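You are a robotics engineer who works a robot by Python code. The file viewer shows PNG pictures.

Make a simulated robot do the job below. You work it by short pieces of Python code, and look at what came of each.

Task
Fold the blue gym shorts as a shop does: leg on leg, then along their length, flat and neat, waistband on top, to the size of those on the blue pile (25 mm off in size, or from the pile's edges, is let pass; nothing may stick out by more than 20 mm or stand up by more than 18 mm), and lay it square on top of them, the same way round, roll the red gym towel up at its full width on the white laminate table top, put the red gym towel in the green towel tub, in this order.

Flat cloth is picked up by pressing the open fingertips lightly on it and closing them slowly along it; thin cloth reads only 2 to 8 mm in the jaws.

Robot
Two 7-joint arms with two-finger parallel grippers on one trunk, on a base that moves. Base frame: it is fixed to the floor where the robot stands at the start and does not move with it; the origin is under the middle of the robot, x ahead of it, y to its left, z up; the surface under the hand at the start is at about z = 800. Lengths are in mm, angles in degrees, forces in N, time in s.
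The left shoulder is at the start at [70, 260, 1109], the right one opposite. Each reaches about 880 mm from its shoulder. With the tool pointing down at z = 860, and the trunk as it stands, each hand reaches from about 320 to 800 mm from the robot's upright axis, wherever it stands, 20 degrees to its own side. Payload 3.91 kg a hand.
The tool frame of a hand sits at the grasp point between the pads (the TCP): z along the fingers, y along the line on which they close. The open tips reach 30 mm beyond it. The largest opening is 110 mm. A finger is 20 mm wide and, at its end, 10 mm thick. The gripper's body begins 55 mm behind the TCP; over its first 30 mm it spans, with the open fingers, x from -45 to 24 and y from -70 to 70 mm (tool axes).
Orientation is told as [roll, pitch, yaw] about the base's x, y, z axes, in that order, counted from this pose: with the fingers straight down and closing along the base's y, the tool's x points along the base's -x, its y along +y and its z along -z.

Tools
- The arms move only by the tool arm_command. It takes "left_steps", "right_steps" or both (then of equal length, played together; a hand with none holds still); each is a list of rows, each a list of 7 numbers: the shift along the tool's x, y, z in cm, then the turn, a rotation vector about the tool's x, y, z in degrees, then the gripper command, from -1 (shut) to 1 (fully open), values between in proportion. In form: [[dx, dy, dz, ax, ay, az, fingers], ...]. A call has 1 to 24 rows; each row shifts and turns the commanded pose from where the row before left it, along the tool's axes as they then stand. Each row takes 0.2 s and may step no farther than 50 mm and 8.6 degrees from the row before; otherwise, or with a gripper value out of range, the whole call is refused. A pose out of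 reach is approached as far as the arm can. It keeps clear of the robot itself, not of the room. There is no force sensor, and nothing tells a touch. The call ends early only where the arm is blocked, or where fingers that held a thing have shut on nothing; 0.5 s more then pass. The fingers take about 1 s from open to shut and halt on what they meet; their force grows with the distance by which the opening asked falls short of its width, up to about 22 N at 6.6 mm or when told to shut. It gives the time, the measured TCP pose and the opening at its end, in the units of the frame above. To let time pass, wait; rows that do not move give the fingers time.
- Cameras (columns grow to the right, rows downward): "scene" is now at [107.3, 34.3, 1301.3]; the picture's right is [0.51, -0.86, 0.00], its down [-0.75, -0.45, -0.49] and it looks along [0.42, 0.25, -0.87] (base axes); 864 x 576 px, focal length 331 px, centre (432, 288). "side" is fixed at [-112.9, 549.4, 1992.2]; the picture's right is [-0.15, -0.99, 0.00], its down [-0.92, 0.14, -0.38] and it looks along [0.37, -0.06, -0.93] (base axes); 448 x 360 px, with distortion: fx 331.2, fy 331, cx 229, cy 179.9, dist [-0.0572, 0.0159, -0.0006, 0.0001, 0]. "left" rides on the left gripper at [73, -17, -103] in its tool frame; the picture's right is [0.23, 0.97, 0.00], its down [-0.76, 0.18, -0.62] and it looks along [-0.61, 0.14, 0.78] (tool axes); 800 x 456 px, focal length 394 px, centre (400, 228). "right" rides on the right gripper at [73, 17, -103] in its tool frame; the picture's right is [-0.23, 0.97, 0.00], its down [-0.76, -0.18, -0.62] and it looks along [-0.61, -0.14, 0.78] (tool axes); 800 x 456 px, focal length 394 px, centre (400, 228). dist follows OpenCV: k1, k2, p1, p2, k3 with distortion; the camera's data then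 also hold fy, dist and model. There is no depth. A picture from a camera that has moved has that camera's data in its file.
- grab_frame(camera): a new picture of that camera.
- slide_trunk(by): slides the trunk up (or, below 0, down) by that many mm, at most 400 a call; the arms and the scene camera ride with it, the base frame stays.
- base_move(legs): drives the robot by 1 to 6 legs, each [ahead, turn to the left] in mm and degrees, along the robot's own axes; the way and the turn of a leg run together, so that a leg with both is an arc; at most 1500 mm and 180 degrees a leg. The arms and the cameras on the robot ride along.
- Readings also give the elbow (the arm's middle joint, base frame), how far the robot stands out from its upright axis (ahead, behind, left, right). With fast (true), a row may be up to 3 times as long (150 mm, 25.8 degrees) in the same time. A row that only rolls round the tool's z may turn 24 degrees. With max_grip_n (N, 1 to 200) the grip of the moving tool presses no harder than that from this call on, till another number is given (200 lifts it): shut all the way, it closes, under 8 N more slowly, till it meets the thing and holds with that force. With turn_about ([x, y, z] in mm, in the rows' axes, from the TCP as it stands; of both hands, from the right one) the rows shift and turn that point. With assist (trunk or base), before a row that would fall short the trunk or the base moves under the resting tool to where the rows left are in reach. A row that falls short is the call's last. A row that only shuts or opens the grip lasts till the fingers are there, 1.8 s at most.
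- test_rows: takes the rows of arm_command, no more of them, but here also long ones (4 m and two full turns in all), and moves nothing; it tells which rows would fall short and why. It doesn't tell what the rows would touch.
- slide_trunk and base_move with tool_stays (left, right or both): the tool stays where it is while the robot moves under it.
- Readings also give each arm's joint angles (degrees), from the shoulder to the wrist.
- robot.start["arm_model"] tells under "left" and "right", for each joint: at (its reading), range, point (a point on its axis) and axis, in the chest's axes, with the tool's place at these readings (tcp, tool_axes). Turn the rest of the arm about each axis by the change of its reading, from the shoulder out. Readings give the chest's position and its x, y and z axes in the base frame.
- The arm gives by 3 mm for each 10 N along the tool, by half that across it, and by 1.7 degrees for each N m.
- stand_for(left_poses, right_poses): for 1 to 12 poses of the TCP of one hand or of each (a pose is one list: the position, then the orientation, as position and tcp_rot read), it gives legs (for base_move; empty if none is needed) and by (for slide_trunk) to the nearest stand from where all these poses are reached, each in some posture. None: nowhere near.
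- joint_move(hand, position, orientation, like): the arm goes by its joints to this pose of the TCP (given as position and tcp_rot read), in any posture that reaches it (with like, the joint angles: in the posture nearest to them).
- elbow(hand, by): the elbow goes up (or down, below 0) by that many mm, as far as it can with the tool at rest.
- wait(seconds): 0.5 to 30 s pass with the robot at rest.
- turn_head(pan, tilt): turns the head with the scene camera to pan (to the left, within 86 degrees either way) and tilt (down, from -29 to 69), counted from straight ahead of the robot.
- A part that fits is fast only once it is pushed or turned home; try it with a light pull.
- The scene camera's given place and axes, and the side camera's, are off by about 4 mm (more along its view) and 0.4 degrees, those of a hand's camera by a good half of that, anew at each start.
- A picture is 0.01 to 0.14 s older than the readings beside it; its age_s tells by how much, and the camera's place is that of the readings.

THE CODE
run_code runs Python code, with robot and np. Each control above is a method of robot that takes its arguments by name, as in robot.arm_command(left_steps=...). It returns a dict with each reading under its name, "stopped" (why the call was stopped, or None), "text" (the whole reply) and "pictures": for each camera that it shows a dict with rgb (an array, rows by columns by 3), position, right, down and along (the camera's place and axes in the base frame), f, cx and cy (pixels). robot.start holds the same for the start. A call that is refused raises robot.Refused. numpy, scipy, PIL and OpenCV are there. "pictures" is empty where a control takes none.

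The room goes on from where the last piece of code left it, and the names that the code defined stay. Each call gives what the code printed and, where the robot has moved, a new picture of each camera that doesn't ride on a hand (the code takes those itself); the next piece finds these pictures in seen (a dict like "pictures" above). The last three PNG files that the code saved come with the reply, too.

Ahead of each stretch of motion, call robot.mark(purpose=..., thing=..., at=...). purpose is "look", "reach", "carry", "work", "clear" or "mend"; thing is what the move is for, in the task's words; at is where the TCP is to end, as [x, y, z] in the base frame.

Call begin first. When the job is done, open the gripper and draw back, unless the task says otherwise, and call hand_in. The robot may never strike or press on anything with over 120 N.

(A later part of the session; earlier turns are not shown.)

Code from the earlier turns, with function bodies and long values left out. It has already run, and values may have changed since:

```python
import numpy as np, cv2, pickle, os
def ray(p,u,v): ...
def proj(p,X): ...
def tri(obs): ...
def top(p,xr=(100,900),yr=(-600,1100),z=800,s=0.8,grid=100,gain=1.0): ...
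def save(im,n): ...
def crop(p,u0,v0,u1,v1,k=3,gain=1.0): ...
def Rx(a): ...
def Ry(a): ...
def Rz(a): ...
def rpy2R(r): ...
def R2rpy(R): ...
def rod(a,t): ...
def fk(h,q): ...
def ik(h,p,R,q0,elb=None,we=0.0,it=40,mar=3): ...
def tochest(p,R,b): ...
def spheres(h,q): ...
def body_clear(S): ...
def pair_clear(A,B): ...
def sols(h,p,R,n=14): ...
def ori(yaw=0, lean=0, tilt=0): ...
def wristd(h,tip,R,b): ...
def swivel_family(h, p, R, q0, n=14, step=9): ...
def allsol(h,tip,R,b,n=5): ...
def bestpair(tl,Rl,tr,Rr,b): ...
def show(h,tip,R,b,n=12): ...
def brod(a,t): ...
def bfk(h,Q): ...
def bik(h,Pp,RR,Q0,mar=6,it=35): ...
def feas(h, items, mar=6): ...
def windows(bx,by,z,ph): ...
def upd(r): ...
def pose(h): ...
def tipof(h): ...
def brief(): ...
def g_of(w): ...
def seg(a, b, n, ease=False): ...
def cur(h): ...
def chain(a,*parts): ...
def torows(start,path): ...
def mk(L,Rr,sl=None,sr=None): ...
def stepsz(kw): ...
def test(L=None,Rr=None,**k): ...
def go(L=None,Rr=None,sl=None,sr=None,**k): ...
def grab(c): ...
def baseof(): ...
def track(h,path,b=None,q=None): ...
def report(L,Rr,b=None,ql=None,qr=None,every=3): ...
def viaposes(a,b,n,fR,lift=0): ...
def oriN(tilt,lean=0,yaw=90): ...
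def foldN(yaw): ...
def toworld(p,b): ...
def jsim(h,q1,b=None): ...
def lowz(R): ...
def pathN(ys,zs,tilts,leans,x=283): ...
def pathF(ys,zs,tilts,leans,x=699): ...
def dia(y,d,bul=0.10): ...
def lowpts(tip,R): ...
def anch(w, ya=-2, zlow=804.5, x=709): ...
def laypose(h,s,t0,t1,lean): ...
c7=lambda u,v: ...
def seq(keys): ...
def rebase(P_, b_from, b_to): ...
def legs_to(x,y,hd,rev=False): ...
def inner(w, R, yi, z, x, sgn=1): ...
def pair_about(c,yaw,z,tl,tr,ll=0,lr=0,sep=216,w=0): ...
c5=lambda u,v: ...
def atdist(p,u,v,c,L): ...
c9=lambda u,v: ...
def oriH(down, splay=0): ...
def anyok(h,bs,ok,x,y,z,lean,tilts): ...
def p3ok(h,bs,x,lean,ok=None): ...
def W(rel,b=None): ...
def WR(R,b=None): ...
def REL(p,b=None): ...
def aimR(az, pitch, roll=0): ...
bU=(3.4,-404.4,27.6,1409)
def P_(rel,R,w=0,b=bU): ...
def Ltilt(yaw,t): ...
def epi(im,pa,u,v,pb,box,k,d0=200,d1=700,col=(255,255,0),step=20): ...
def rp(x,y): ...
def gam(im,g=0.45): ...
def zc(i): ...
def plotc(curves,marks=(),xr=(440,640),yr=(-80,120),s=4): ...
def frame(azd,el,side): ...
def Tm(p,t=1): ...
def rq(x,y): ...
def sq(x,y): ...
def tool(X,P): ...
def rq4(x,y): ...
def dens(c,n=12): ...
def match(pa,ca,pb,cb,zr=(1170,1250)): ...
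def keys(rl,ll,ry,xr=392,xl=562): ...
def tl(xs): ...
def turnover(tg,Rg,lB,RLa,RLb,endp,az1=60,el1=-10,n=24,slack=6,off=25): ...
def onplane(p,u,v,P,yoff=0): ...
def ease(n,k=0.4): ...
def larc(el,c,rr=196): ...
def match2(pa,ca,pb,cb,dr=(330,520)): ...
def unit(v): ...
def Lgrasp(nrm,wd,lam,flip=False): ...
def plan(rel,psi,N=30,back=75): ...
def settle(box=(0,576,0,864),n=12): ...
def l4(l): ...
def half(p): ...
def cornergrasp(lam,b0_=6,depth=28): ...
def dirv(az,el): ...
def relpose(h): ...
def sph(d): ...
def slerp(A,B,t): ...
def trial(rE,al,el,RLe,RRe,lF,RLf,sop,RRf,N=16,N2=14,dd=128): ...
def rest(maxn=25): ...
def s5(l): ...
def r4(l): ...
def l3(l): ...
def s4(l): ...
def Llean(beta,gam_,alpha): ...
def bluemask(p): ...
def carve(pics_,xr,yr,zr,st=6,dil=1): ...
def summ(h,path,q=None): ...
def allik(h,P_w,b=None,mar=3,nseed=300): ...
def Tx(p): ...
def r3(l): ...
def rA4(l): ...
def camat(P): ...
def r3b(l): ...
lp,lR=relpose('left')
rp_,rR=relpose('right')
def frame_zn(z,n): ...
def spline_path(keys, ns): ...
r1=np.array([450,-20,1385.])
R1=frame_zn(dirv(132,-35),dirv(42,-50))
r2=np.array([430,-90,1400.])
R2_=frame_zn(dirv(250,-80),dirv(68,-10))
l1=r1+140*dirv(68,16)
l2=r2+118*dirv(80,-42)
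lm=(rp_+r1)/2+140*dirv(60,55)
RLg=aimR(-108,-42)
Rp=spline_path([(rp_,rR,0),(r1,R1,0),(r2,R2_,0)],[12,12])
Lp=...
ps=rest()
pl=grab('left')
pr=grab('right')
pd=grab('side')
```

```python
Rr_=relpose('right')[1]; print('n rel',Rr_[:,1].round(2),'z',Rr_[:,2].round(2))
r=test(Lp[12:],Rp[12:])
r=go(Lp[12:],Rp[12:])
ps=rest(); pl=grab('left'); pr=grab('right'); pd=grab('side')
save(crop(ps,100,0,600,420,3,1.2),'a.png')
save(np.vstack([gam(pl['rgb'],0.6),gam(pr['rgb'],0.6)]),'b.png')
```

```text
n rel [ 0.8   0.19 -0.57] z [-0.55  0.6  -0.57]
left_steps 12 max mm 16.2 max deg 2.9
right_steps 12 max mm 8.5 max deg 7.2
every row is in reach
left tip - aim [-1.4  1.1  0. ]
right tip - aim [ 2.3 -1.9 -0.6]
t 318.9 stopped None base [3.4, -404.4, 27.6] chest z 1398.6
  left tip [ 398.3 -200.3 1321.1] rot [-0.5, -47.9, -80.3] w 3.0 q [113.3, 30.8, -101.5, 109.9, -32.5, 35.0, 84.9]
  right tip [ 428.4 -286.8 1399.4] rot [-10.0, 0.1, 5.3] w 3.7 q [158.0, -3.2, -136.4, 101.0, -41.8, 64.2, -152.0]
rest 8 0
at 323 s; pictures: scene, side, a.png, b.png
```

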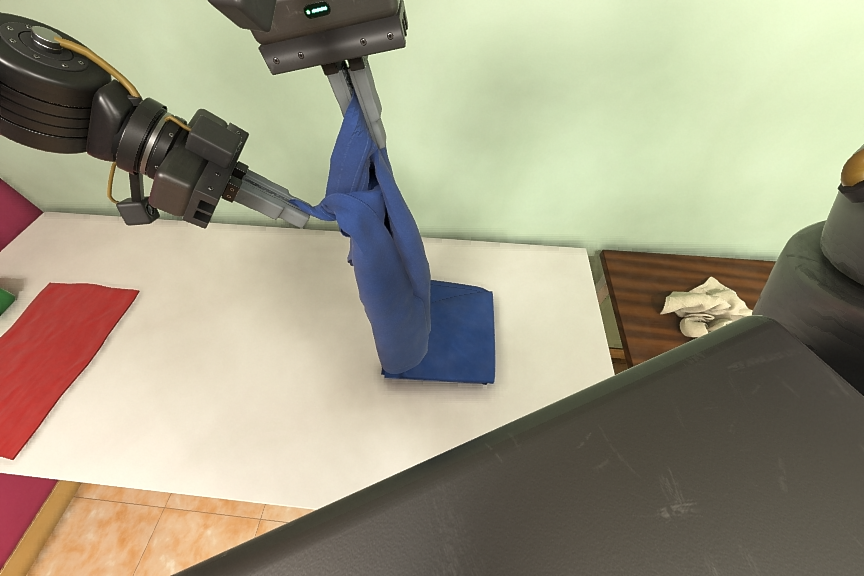

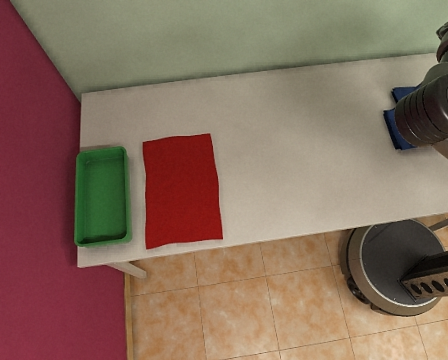

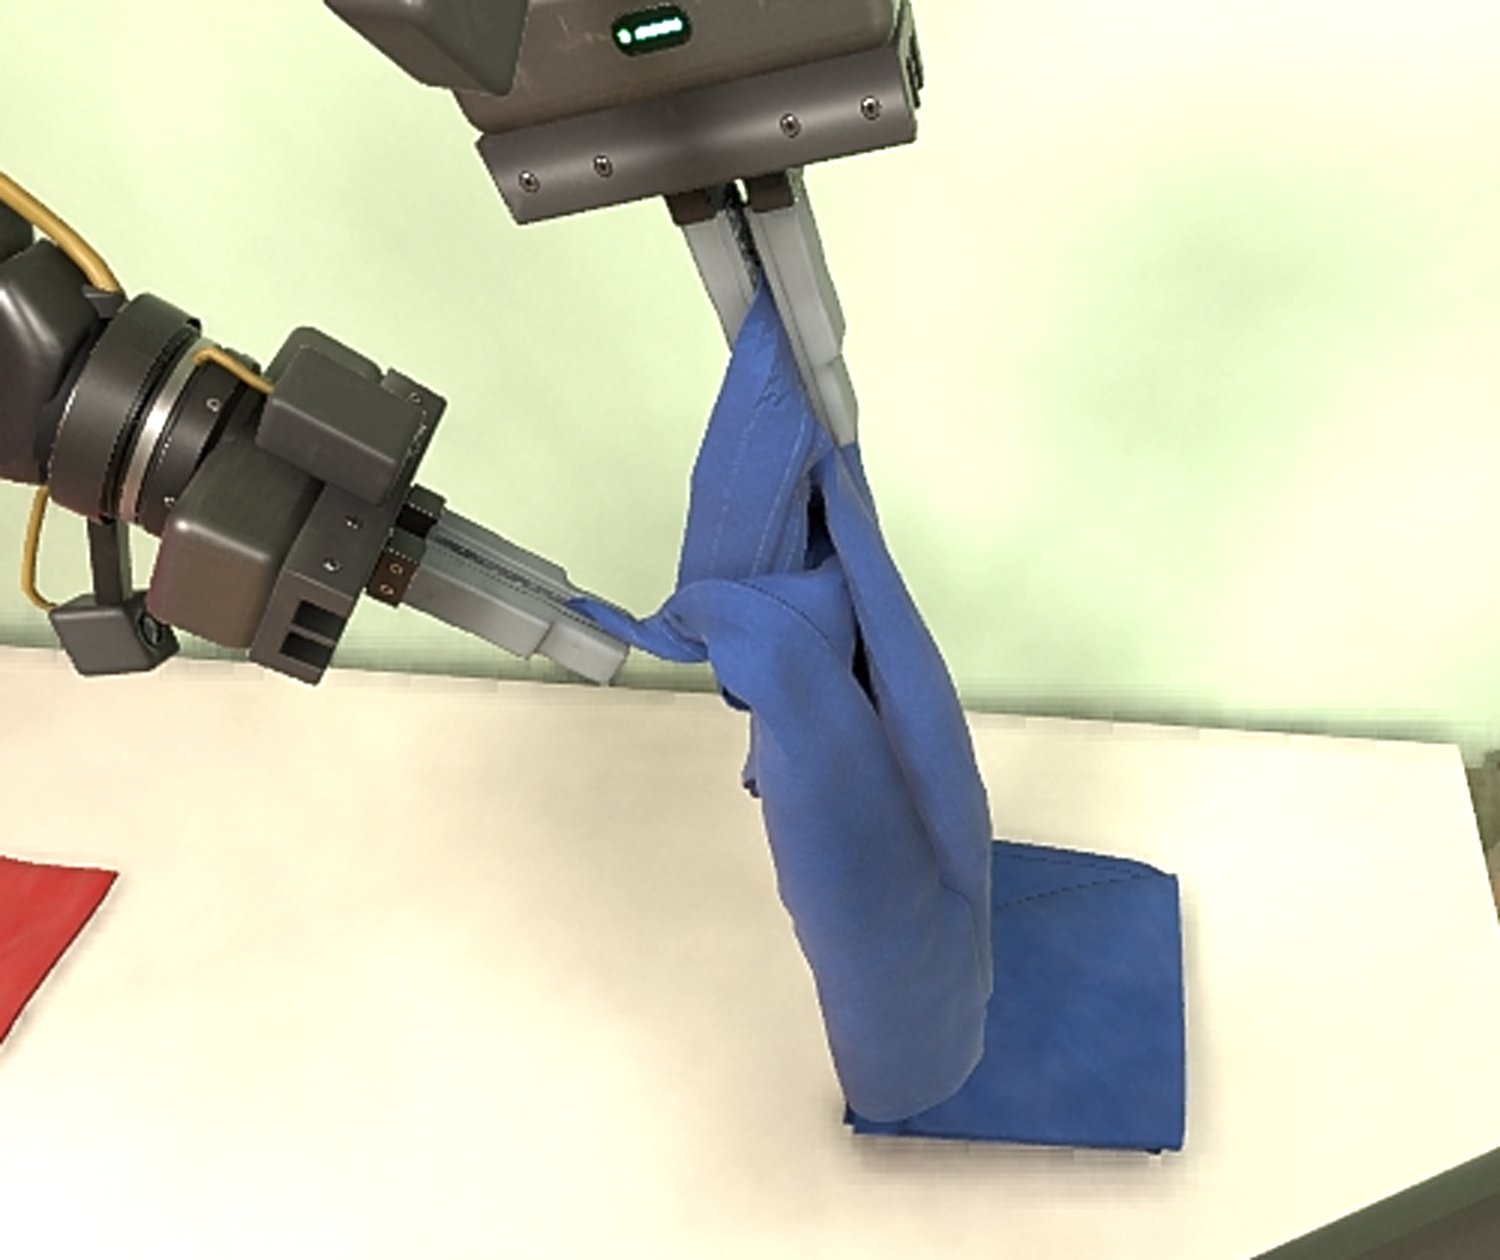

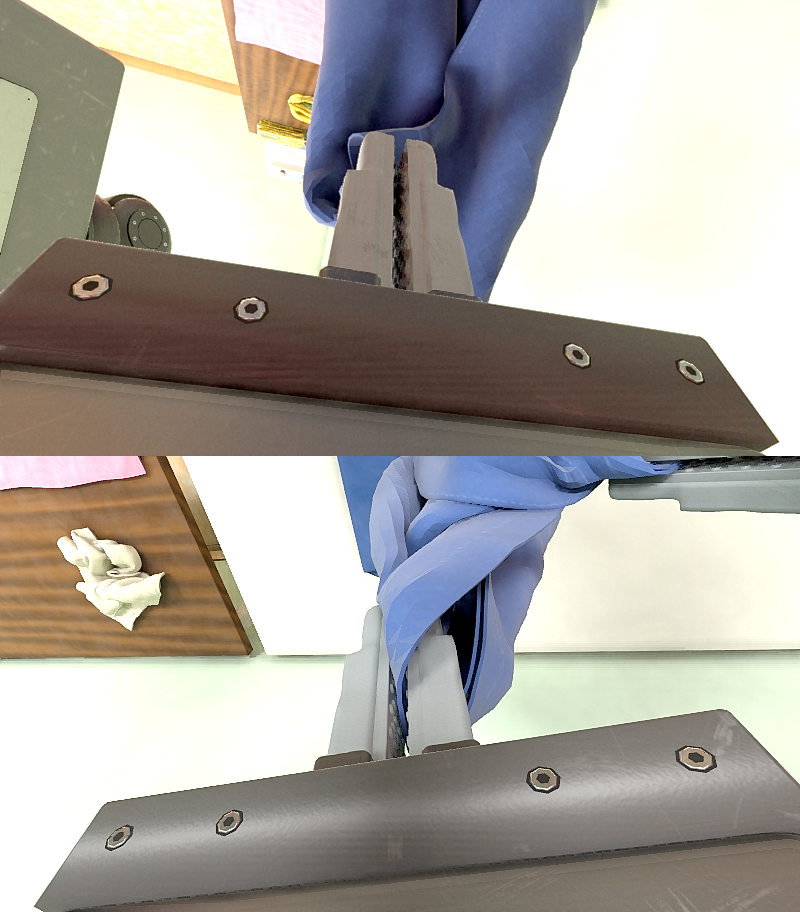

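```python
save(gam(crop(ps,270,80,440,300,6),0.6),'a.png')
save(gam(crop(pr,320,0,720,320,3),0.7),'b.png')
save(gam(crop(pl,280,0,620,320,3),0.6),'c.png')
for h in('left','right'):
    p,R_=relpose(h);print(h,p.round(),'x',R_[:,0].round(2),'y',R_[:,1].round(2),'z',R_[:,2].round(2))
```

```text
left [ 445.   -2. 1321.] x [ 0.21  0.64 -0.74] y [ 0.95 -0.31 -0.01] z [-0.24 -0.7  -0.67]
right [ 431.  -93. 1399.] x [-0.93  0.38  0.  ] y [ 0.37  0.91 -0.17] z [-0.07 -0.16 -0.98]
at 323 s; pictures: a.png, b.png, c.png
```

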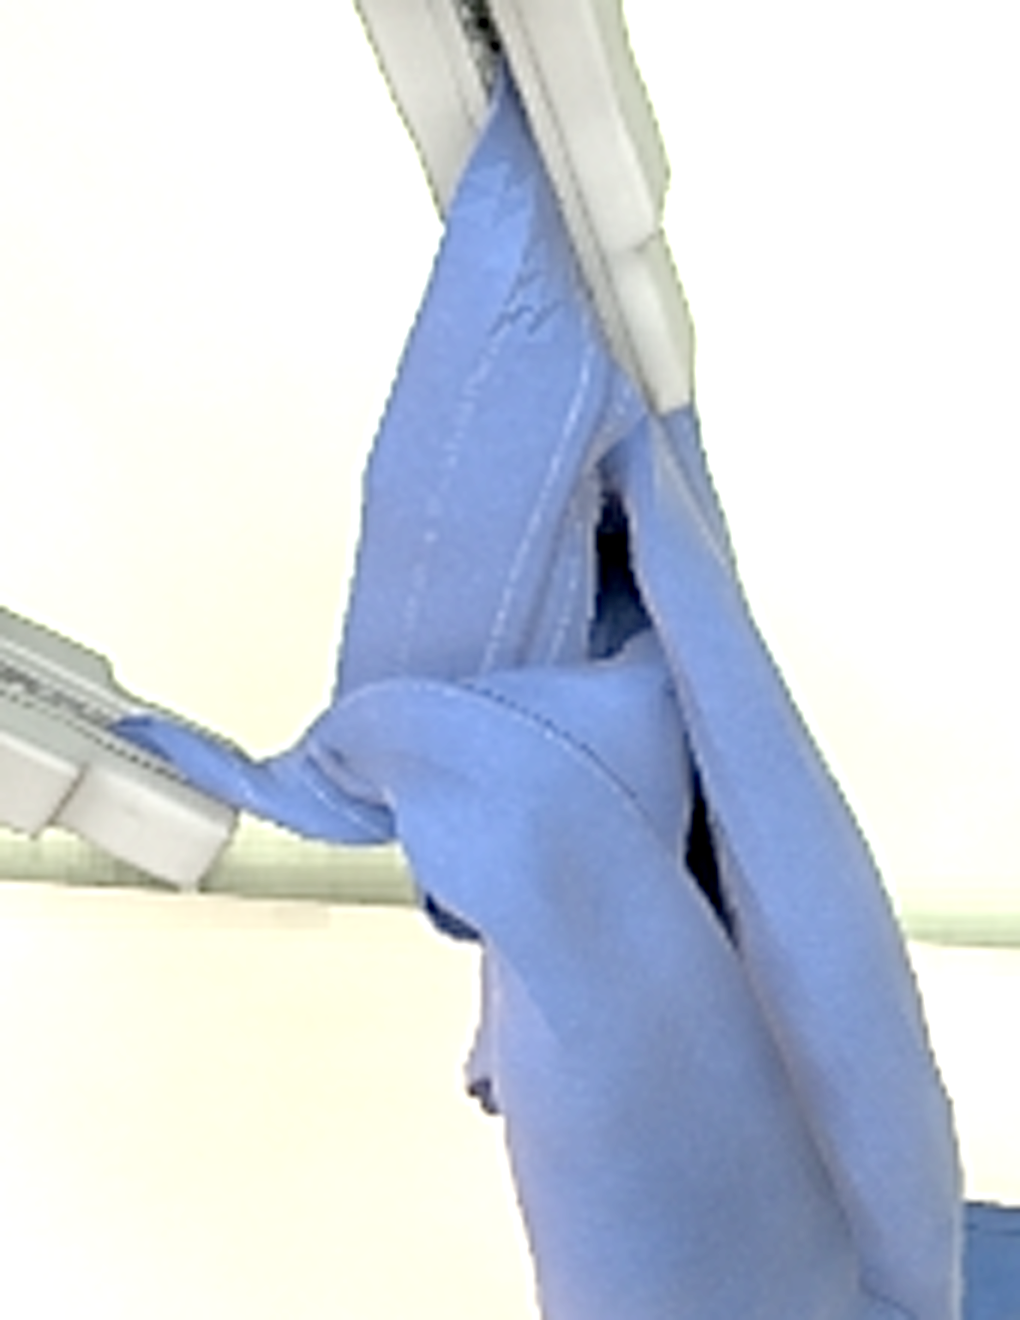

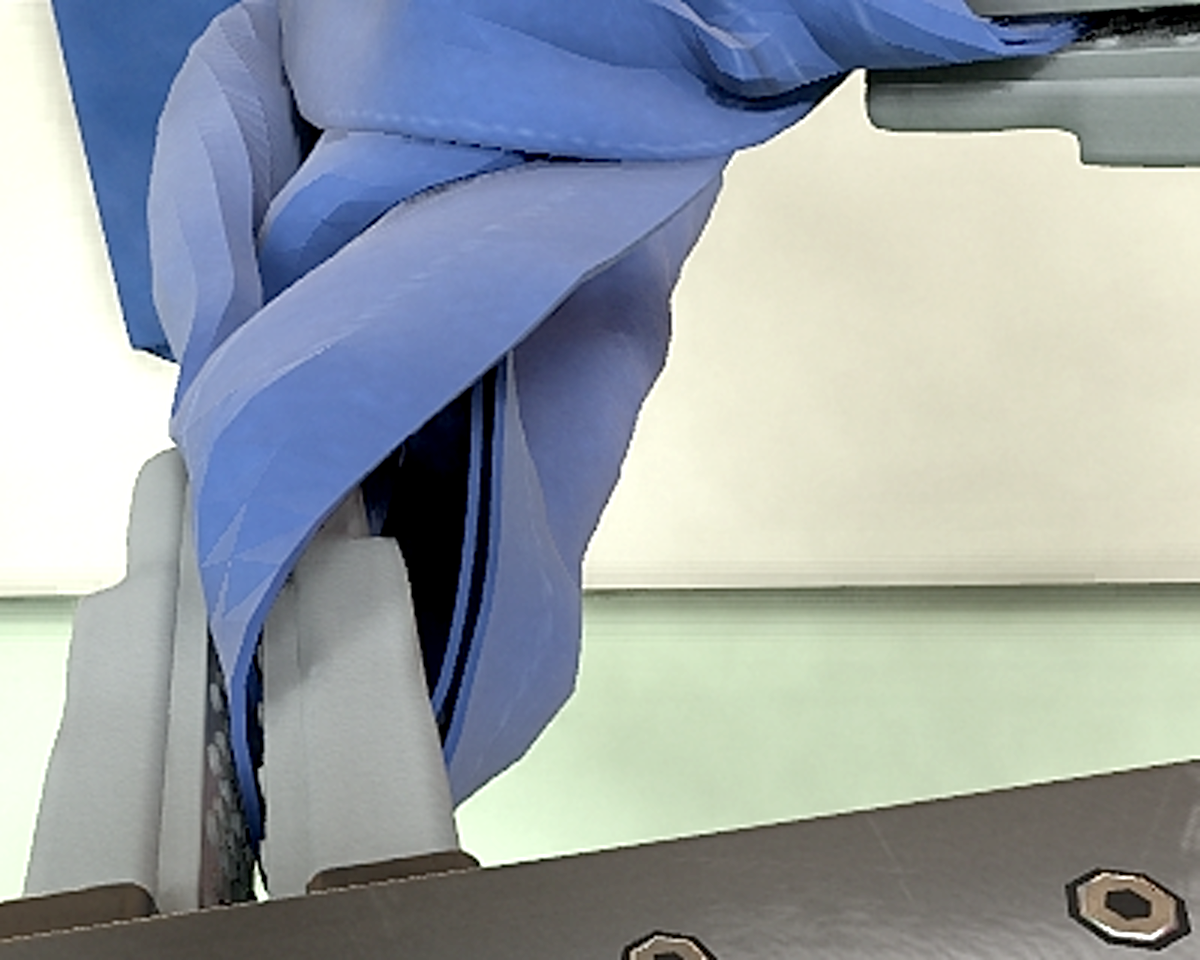

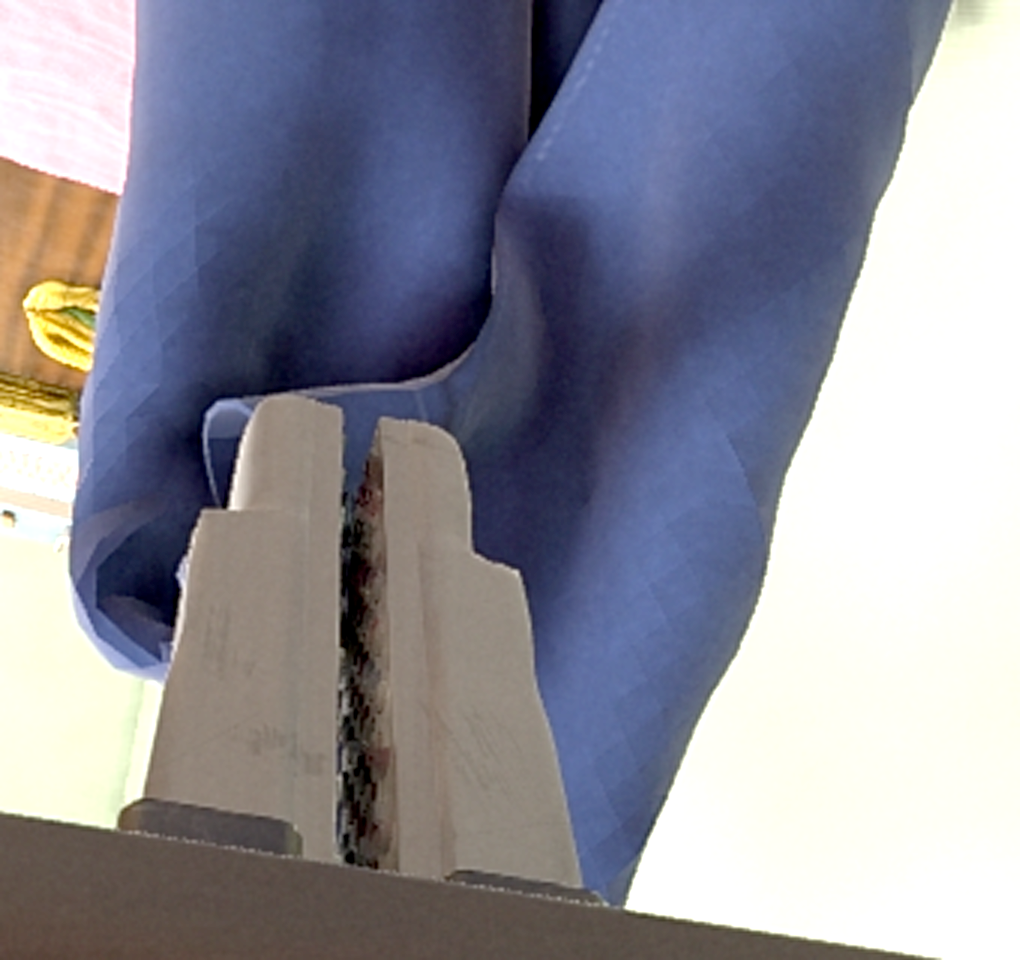

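```python
print(bU, baseof())
```

```text
(3.4, -404.4, 27.6, 1409) (3.4, -404.4, 27.6, 1398.6)
at 323 s; pictures: none, as the robot has not moved
```

```python
l0,RL0=relpose('left')
for az,pitch,tp in [(-112,-20,(480,55,1255)),(-112,-10,(480,55,1240)),(-125,-20,(500,45,1255)),(-125,-10,(500,45,1240)),(-100,-10,(460,55,1240)),(-100,0,(460,55,1230)),(-112,0,(480,55,1230))]:
    k=[(l0,RL0,45),(l0+np.array([12,35,0]),slerp(RL0,aimR(az,pitch),0.25),50),(np.array(tp,float),aimR(az,pitch),60)]
    path=spline_path(k,[3,6])
    print(az,pitch,summ('left',path)[1])
```

```text
-112 -20 q [89, 41, -95, 99, -28, 48, 63] err 0 body 105
-112 -10 q [81, 41, -92, 96, -21, 53, 62] err 0 body 106
-125 -20 q [95, 29, -103, 82, -31, 67, 52] err 0 body 102
-125 -10 q [87, 30, -100, 79, -25, 72, 54] err 0 body 103
-100 -10 q [76, 49, -89, 111, -15, 35, 68] err 0 body 107
-100 0 q [68, 48, -88, 107, -7, 40, 66] err 0 body 108
-112 0 q [72, 41, -89, 93, -13, 58, 63] err 0 body 107
at 323 s; pictures: none, as the robot has not moved
```

```python
k=[(l0,RL0,45),(l0+np.array([12,38,5]),slerp(RL0,aimR(-112,-15),0.25),50),(np.array((482,58,1248.)),aimR(-112,-15),60)]
path=[P_(l0,RL0,45)]+spline_path(k,[3,7])
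test(path,None)
robot.mark(purpose='clear',thing='blue gym shorts',at=[float(v) for v in (path[-1][0]-30*path[-1][1][:,2])])
r=go(path,None)
ps=rest(); pl=grab('left'); pr=grab('right'); pd=grab('side')
save(gam(crop(ps,200,40,520,400,4),0.7),'a.png')
save(np.vstack([gam(pl['rgb'],0.6),gam(pr['rgb'],0.6)]),'b.png')
```

```text
left_steps 11 max mm 20.9 max deg 2.9
every row is in reach
left tip - aim [ 0.2 -0.3 -1. ]
t 326.7 stopped None base [3.4, -404.4, 27.6] chest z 1398.5
  left tip [ 403.9 -130.  1247. ] rot [-0.3, -74.5, -84.2] w 60.0 q [90.3, 40.9, -102.9, 97.5, -15.2, 52.0, 66.7]
  right tip [ 427.9 -286.7 1400. ] rot [-9.9, 0.3, 5.3] w 3.5 q [158.0, -3.1, -136.4, 100.8, -41.7, 64.4, -152.0]
rest 7 0
at 330 s; pictures: scene, side, a.png, b.png
```

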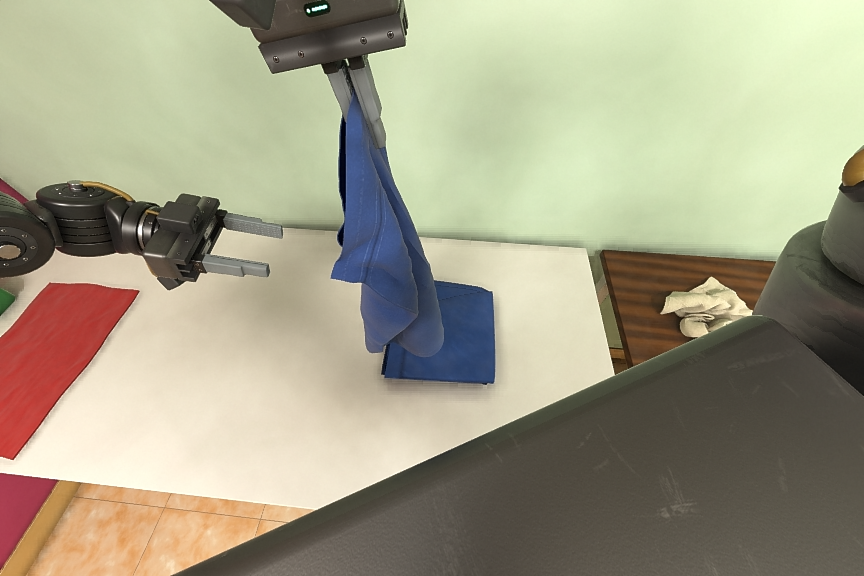

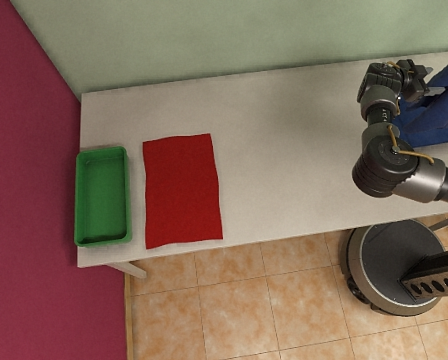

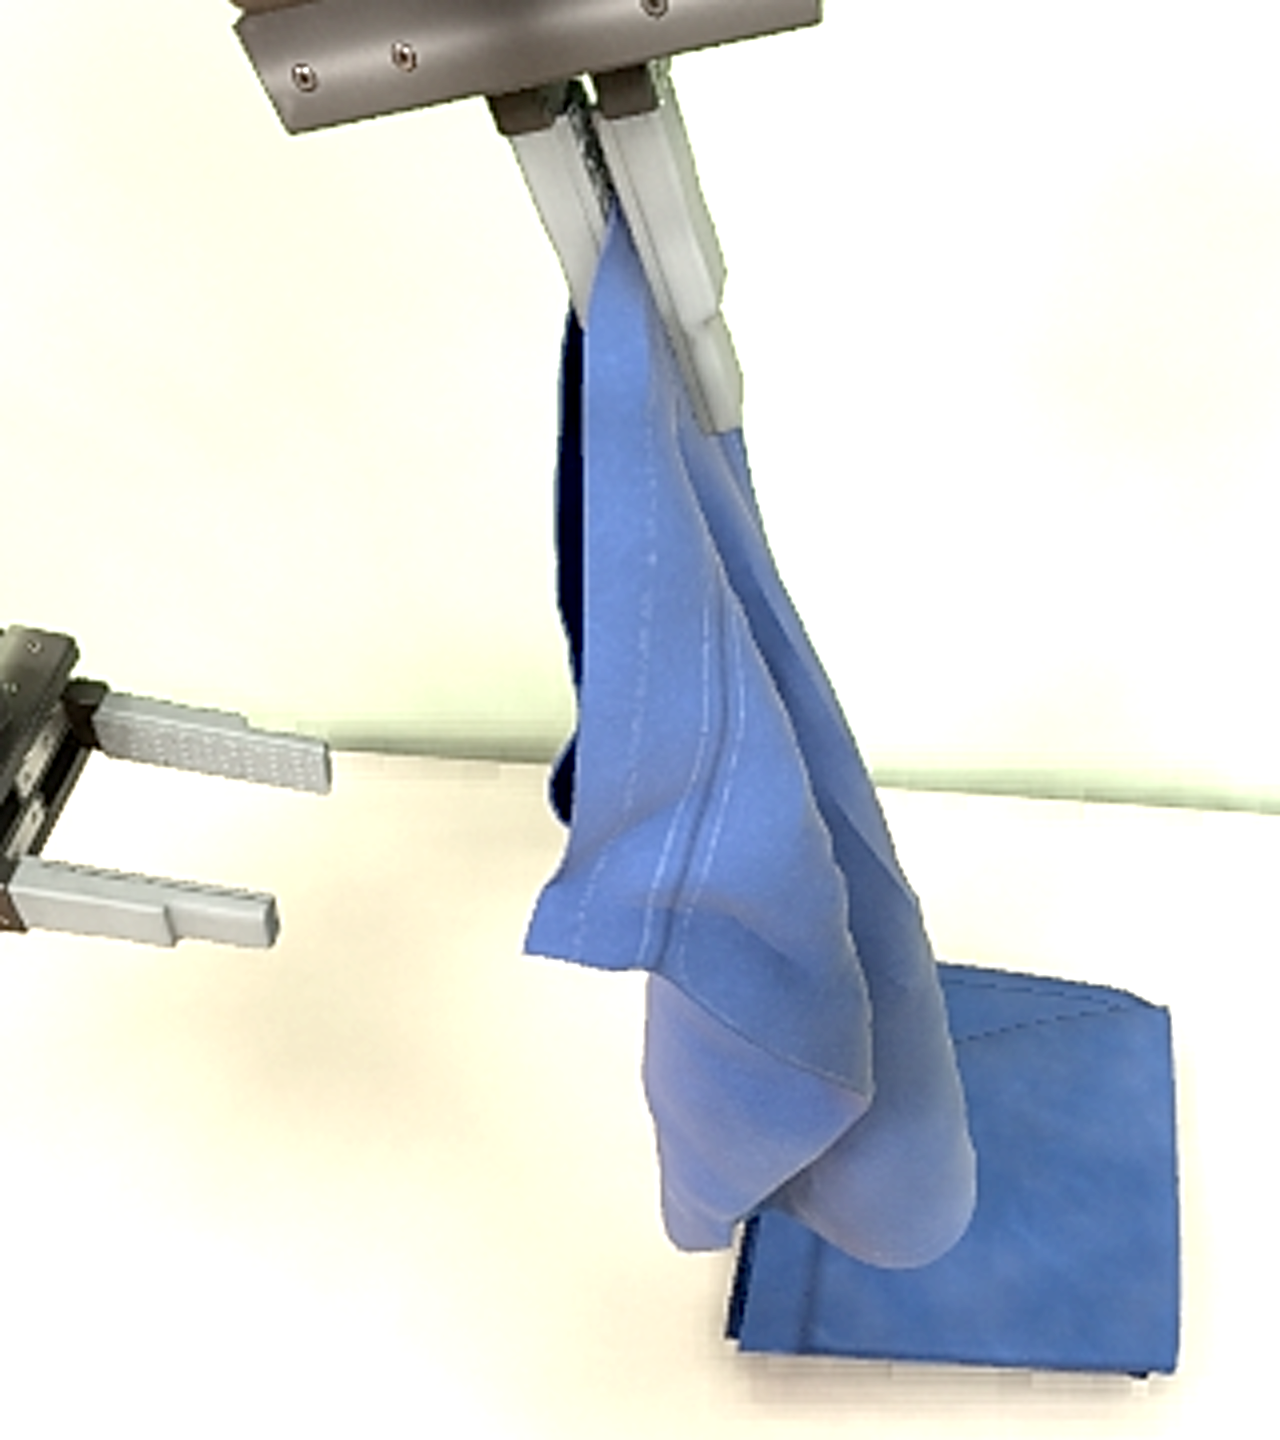

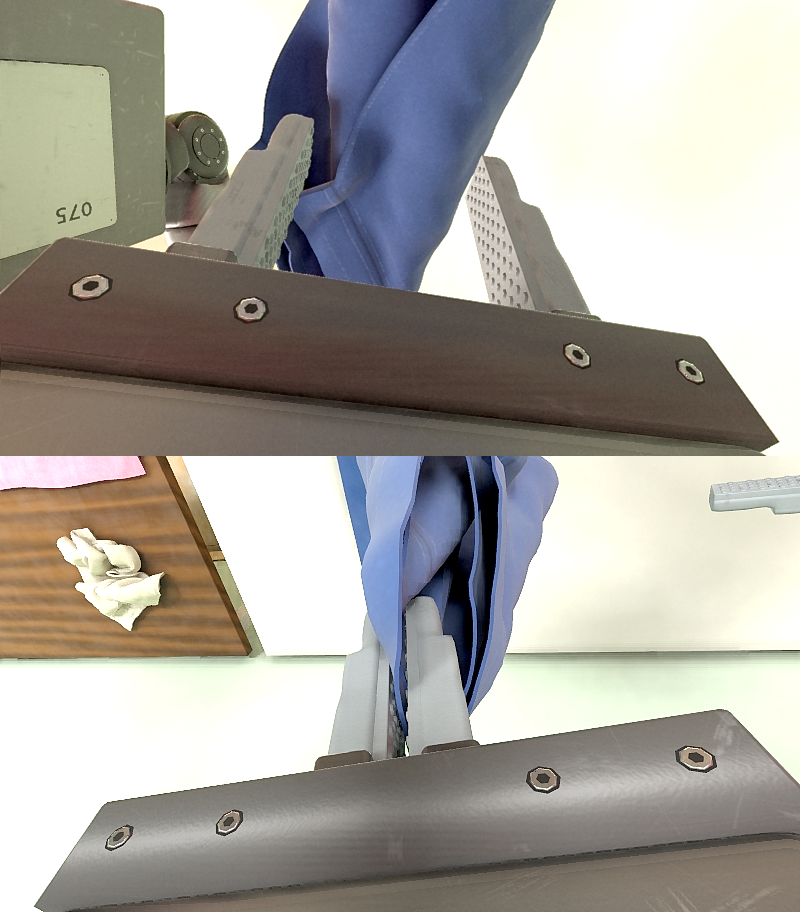

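```python
save(gam(crop(pl,200,0,560,310,4),0.6),'a.png')
save(gam(crop(pr,330,0,590,310,4),0.6),'b.png')
save(gam(crop(ps,310,190,420,320,9),0.6),'c.png')
```

```text
at 330 s; pictures: a.png, b.png, c.png
```

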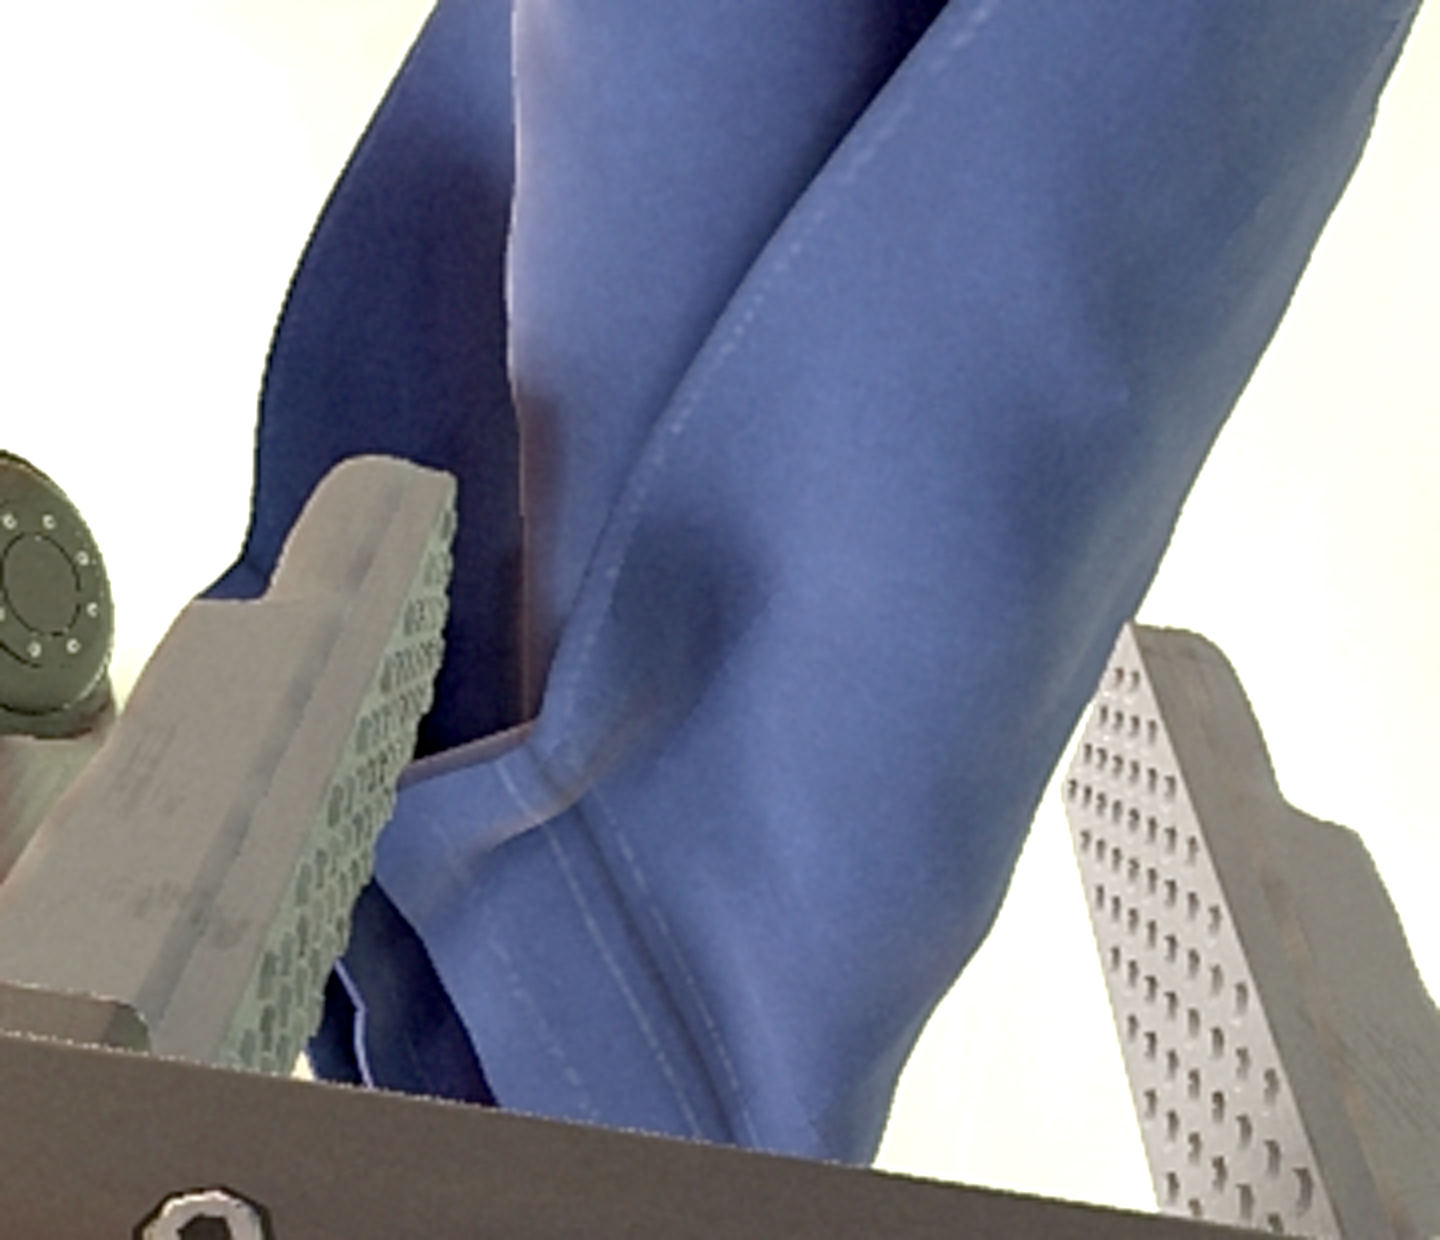

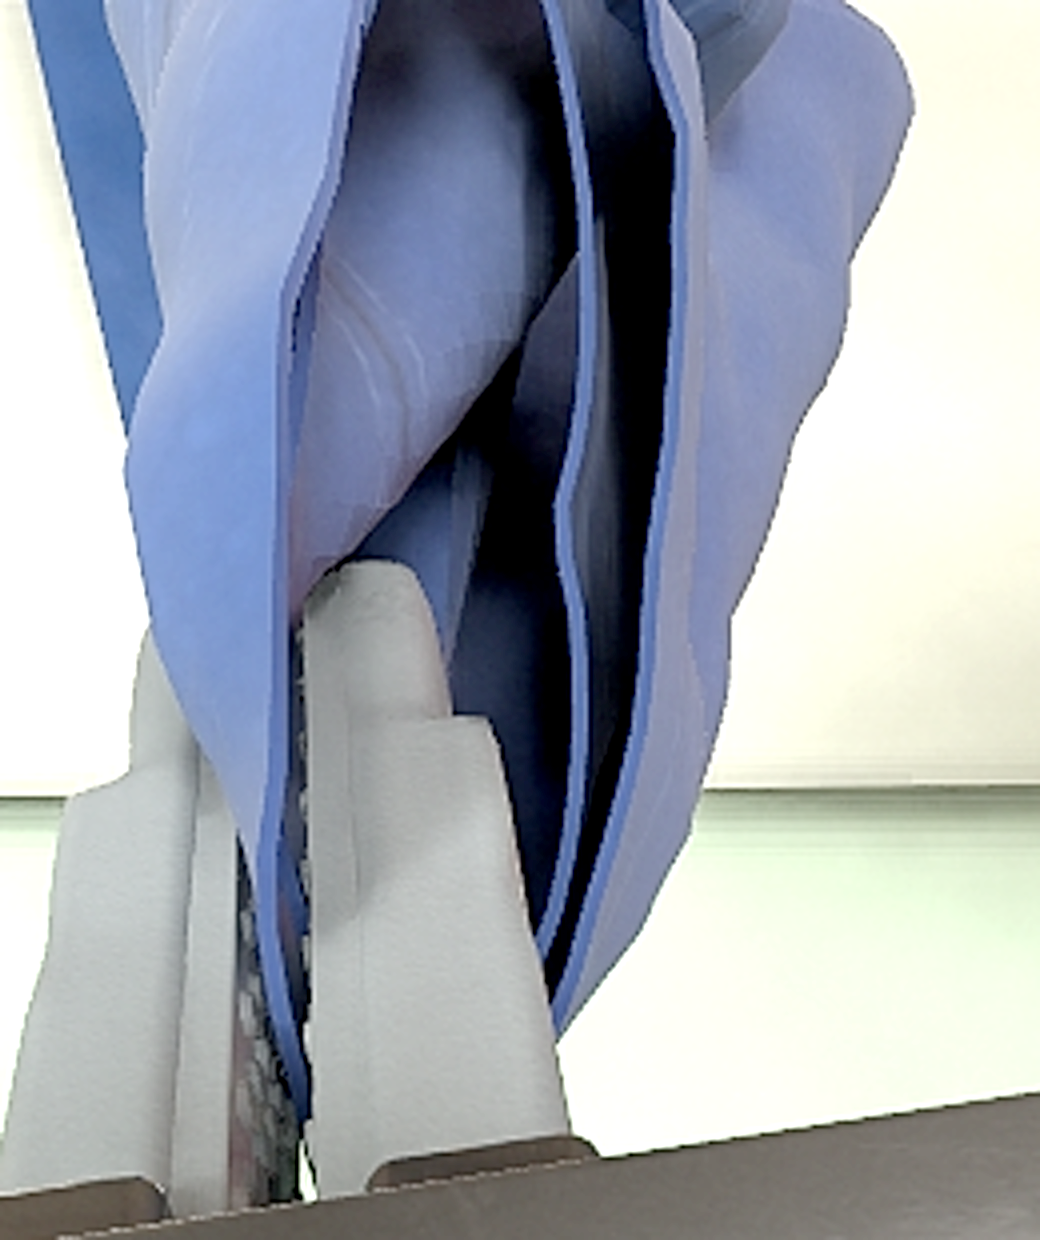

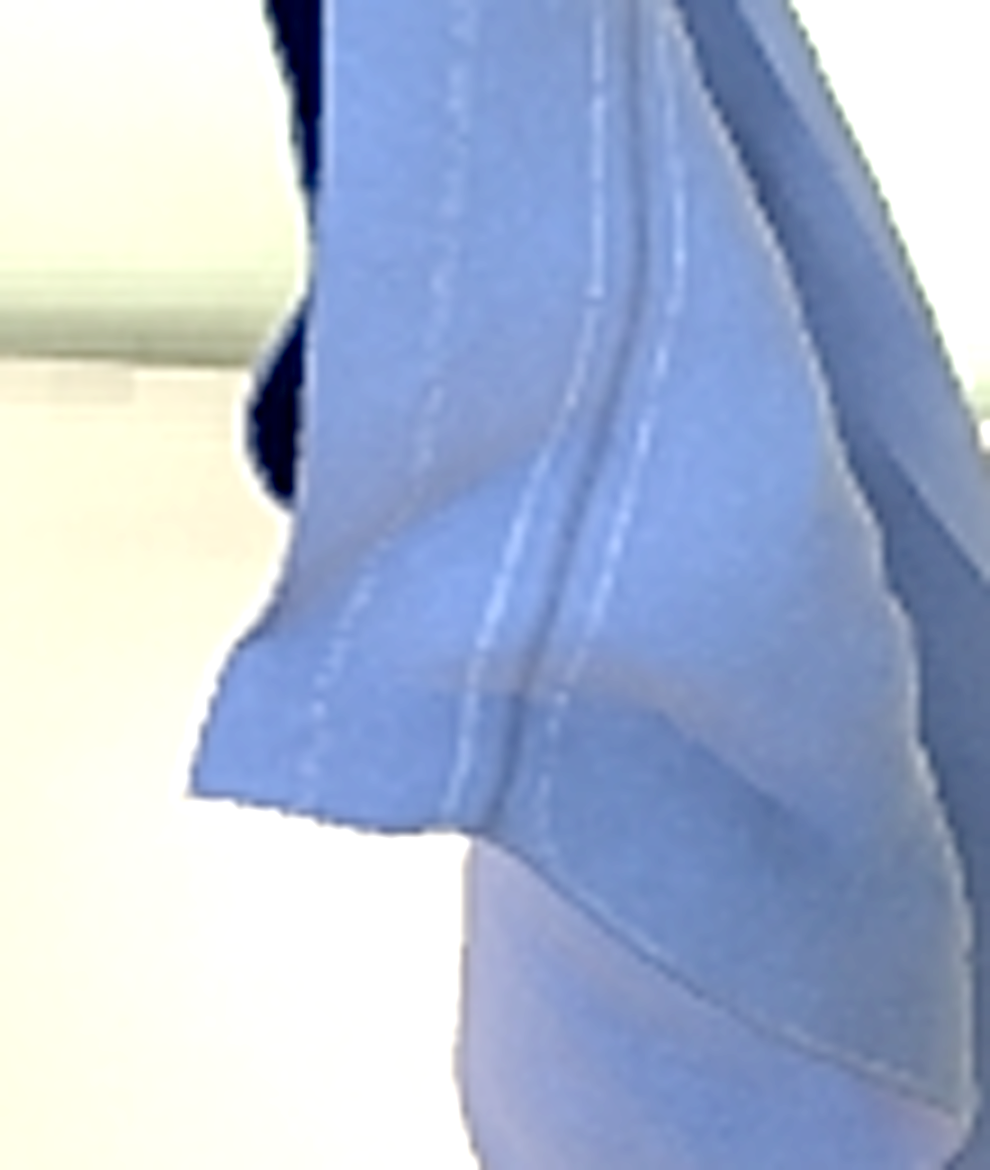

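```python
X,e=tri([(ps,364,282.5),(pl,261,140)]);print('near wb bottom corner',REL(X).round(),e)
Rt=tipof('right')
nearR=[(405,275),(398,215),(399,150),(401,75),(413,45),(422,0)]
nearS=[(353,95),(347,120),(346,160),(346,200),(344,235),(342.5,252),(336,262),(331,278)]
for X,d in match2(pr,nearR,ps,nearS,dr=(60,330)): print('near edge',REL(X).round(),round(d,1))
farR=[(469,260),(491,180),(497,120),(500,90),(500,30),(493,0)]
farS=[(343,118),(339.5,145),(339,170),(340,195),(344,218),(338,233),(337,238),(342,246)]
for X,d in match2(pr,farR,ps,farS,dr=(60,330)): print('far edge',REL(X).round(),round(d,1))
im=gam(crop(pl,200,0,560,310,3),0.6)
epi(im,ps,331.3,278.2,pl,(200,0),3,330,520); epi(im,ps,337.5,237,pl,(200,0),3,330,520,col=(0,255,0)); epi(im,ps,342,246,pl,(200,0),3,330,520,col=(255,0,0)); epi(im,ps,417,314,pl,(200,0),3,330,560,col=(255,0,255))
save(im,'a.png')
im=gam(crop(ps,300,160,450,340,6),0.6)
epi(im,pl,333,183,ps,(300,160),6,150,340); epi(im,pl,300,196,ps,(300,160),6,150,340,col=(0,255,0)); epi(im,pl,306,234,ps,(300,160),6,150,340,col=(255,0,0));epi(im,pl,290,255,ps,(300,160),6,150,340,col=(255,0,255))
save(im,'b.png')
print(REL(ps['position']).round(),REL(pl['position']).round())
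```

```text
near wb bottom corner [ 354.  -38. 1284.] [2.7, 2.7]
near edge [ 439.  -85. 1454.] 6.2
near edge [ 422.  -75. 1453.] 0.8
near edge [ 409.  -67. 1447.] 0.3
near edge [ 397.  -61. 1434.] 0.0
near edge [ 395.  -58. 1424.] 0.1
near edge [ 389.  -53. 1411.] 0.7
far edge [ 466.  -81. 1425.] 12.4
far edge [ 446.  -62. 1414.] 0.3
far edge [ 435.  -54. 1396.] 0.3
far edge [ 430.  -51. 1385.] 0.3
far edge [ 417.  -44. 1365.] 0.1
far edge [ 408.  -42. 1356.] 0.1
[ 117.  -27. 1598.] [ 522.  202. 1212.]
at 330 s; pictures: a.png, b.png
```

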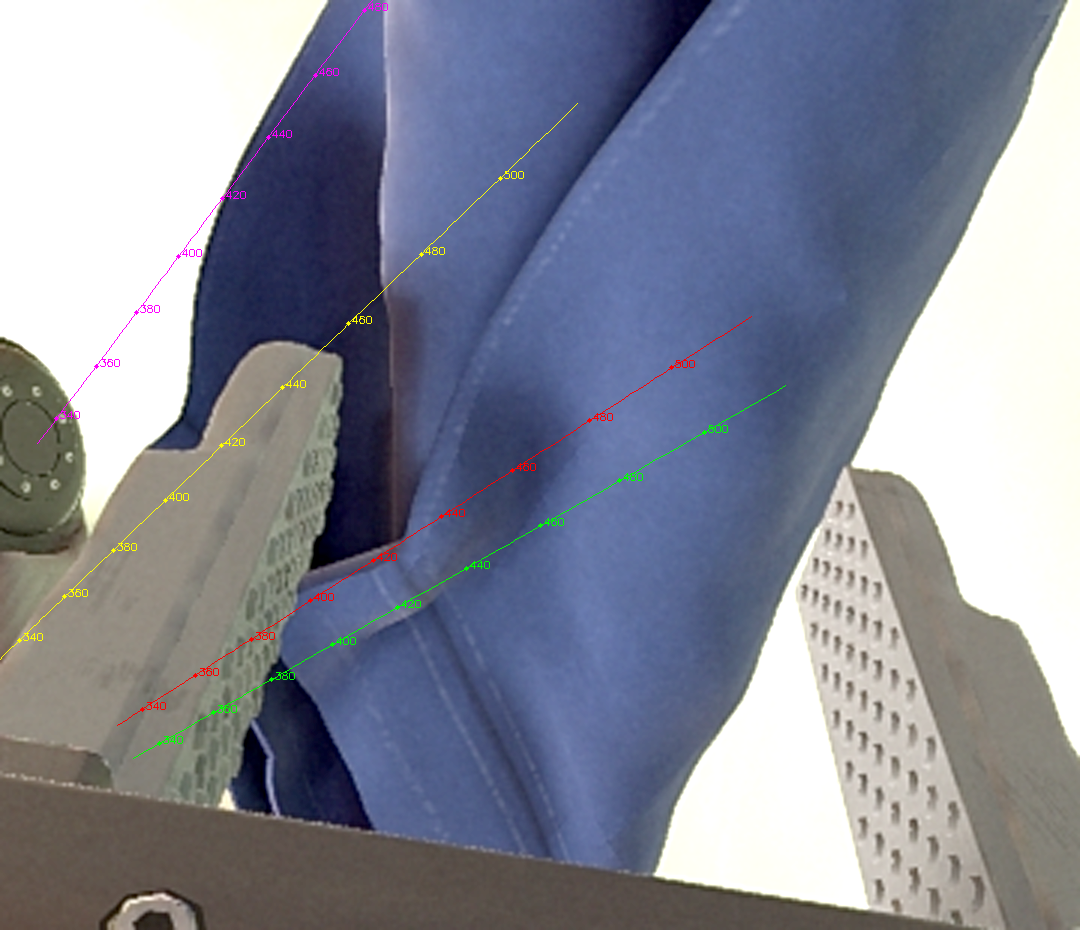

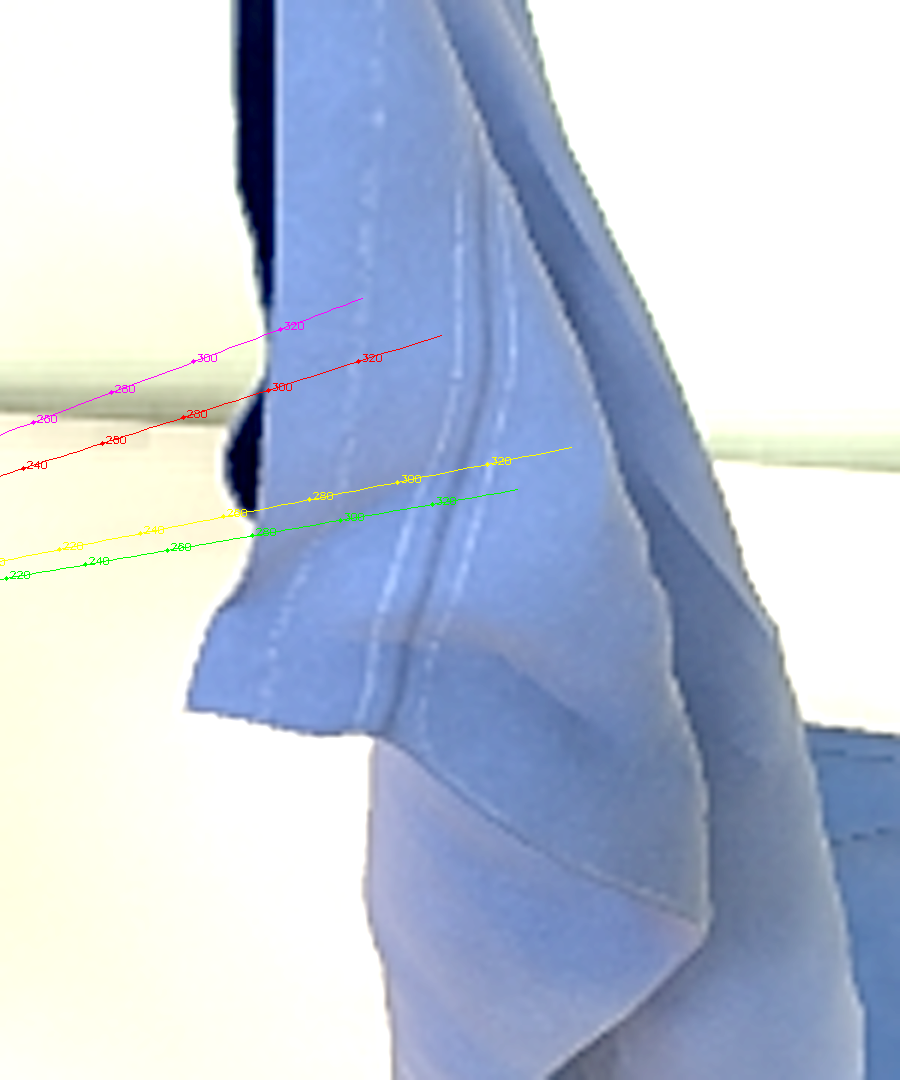

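```python
o,d=ray(ps,331.3,278.2)
for dd in (380,390,400,410): X=o+d*dd;print(dd,REL(X).round(),np.linalg.norm(REL(X)-[354,-38,1284]).round())
o,d=ray(ps,342,246)
for dd in (380,390,400): X=o+d*dd;print('far',dd,REL(X).round())
o,d=ray(ps,337.5,237)
for dd in (375,385): X=o+d*dd;print('far bulb',dd,REL(X).round())
o,d=ray(pl,333,183)
for dd in (250,260,270,280,290,300): X=o+d*dd;print('far bottom corner',dd,REL(X).round())
o,d=ray(pl,306,234)
for dd in (290,300): X=o+d*dd;print('far edge',dd,REL(X).round())
o,d=ray(pl,290,255)
for dd in (310,320): X=o+d*dd;print('inner edge',dd,REL(X).round())
o,d=ray(ps,417,314)
for dd in (400,420,440): X=o+d*dd;print('near side seam pt',dd,REL(X).round())
```

```text
380 [ 359.   -7. 1306.] 38.0
390 [ 366.   -6. 1298.] 37.0
400 [ 372.   -6. 1291.] 38.0
410 [ 379.   -5. 1283.] 41.0
far 380 [ 382.  -29. 1326.]
far 390 [ 389.  -29. 1319.]
far 400 [ 396.  -29. 1312.]
far bulb 375 [ 386.  -27. 1337.]
far bulb 385 [ 393.  -27. 1330.]
far bottom corner 250 [ 422.  -15. 1288.]
far bottom corner 260 [ 418.  -23. 1291.]
far bottom corner 270 [ 414.  -32. 1294.]
far bottom corner 280 [ 410.  -41. 1297.]
far bottom corner 290 [ 406.  -49. 1300.]
far bottom corner 300 [ 402.  -58. 1303.]
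far edge 290 [ 401.  -31. 1337.]
far edge 300 [ 397.  -39. 1341.]
inner edge 310 [ 388.  -35. 1361.]
inner edge 320 [ 383.  -43. 1365.]
near side seam pt 400 [ 311.  -87. 1253.]
near side seam pt 420 [ 321.  -90. 1236.]
near side seam pt 440 [ 331.  -93. 1219.]
at 330 s; pictures: none, as the robot has not moved
```

```python
r0,RR0=relpose('right')
clampTop=r0-45*RR0[:,2]
def Rlean(lam,phi,nu):
    z=dirv(phi,-(90-lam));return frame_zn(z,dirv(nu,0))
for lam,phi,nu,dp in [(30,-135,68,(0,0,0)),(30,-112,68,(0,0,0)),(30,-150,50,(0,0,0)),(35,-140,55,(0,0,0)),(35,-150,50,(0,-20,0)),(35,-165,40,(0,-20,0)),(25,-150,55,(0,-20,0)),(35,-150,50,(-20,-40,0)),(45,-150,45,(-20,-40,0))]:
    Rn=Rlean(lam,phi,nu);tp=clampTop+np.array(dp)+45*Rn[:,2]
    path=spline_path([(r0,RR0,0),(tp,Rn,0)],[8])
    print(lam,phi,nu,tp.round(),summ('right',path)[1])
```

```text
30 -135 68 [ 418. -101. 1405.] q [150, -20, -145, 84, -82, 85, -202] err 50 body -13
30 -112 68 [ 425. -106. 1405.] q [157, -21, -145, 91, -64, 78, -179] err 4 body -10
30 -150 50 [ 414.  -97. 1405.] q [152, -14, -145, 88, -59, 89, -163] err 12 body -5
35 -140 55 [ 414. -102. 1408.] q [148, -21, -145, 84, -82, 86, -198] err 64 body -16
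35 -150 50 [ 412. -118. 1408.] q [143, -21, -145, 80, -82, 88, -219] err 156 body -16
35 -165 40 [ 409. -112. 1408.] q [150, -7, -145, 91, -45, 92, -143] err 18 body 3
25 -150 55 [ 417. -115. 1404.] q [152, -9, -143, 90, -61, 83, -168] err 0 body 9
35 -150 50 [ 392. -138. 1408.] q [150, -13, -145, 92, -82, 87, -187] err 110 body 0
45 -150 45 [ 386. -141. 1413.] q [147, -16, -145, 93, -82, 88, -197] err 147 body -6
at 330 s; pictures: none, as the robot has not moved
```

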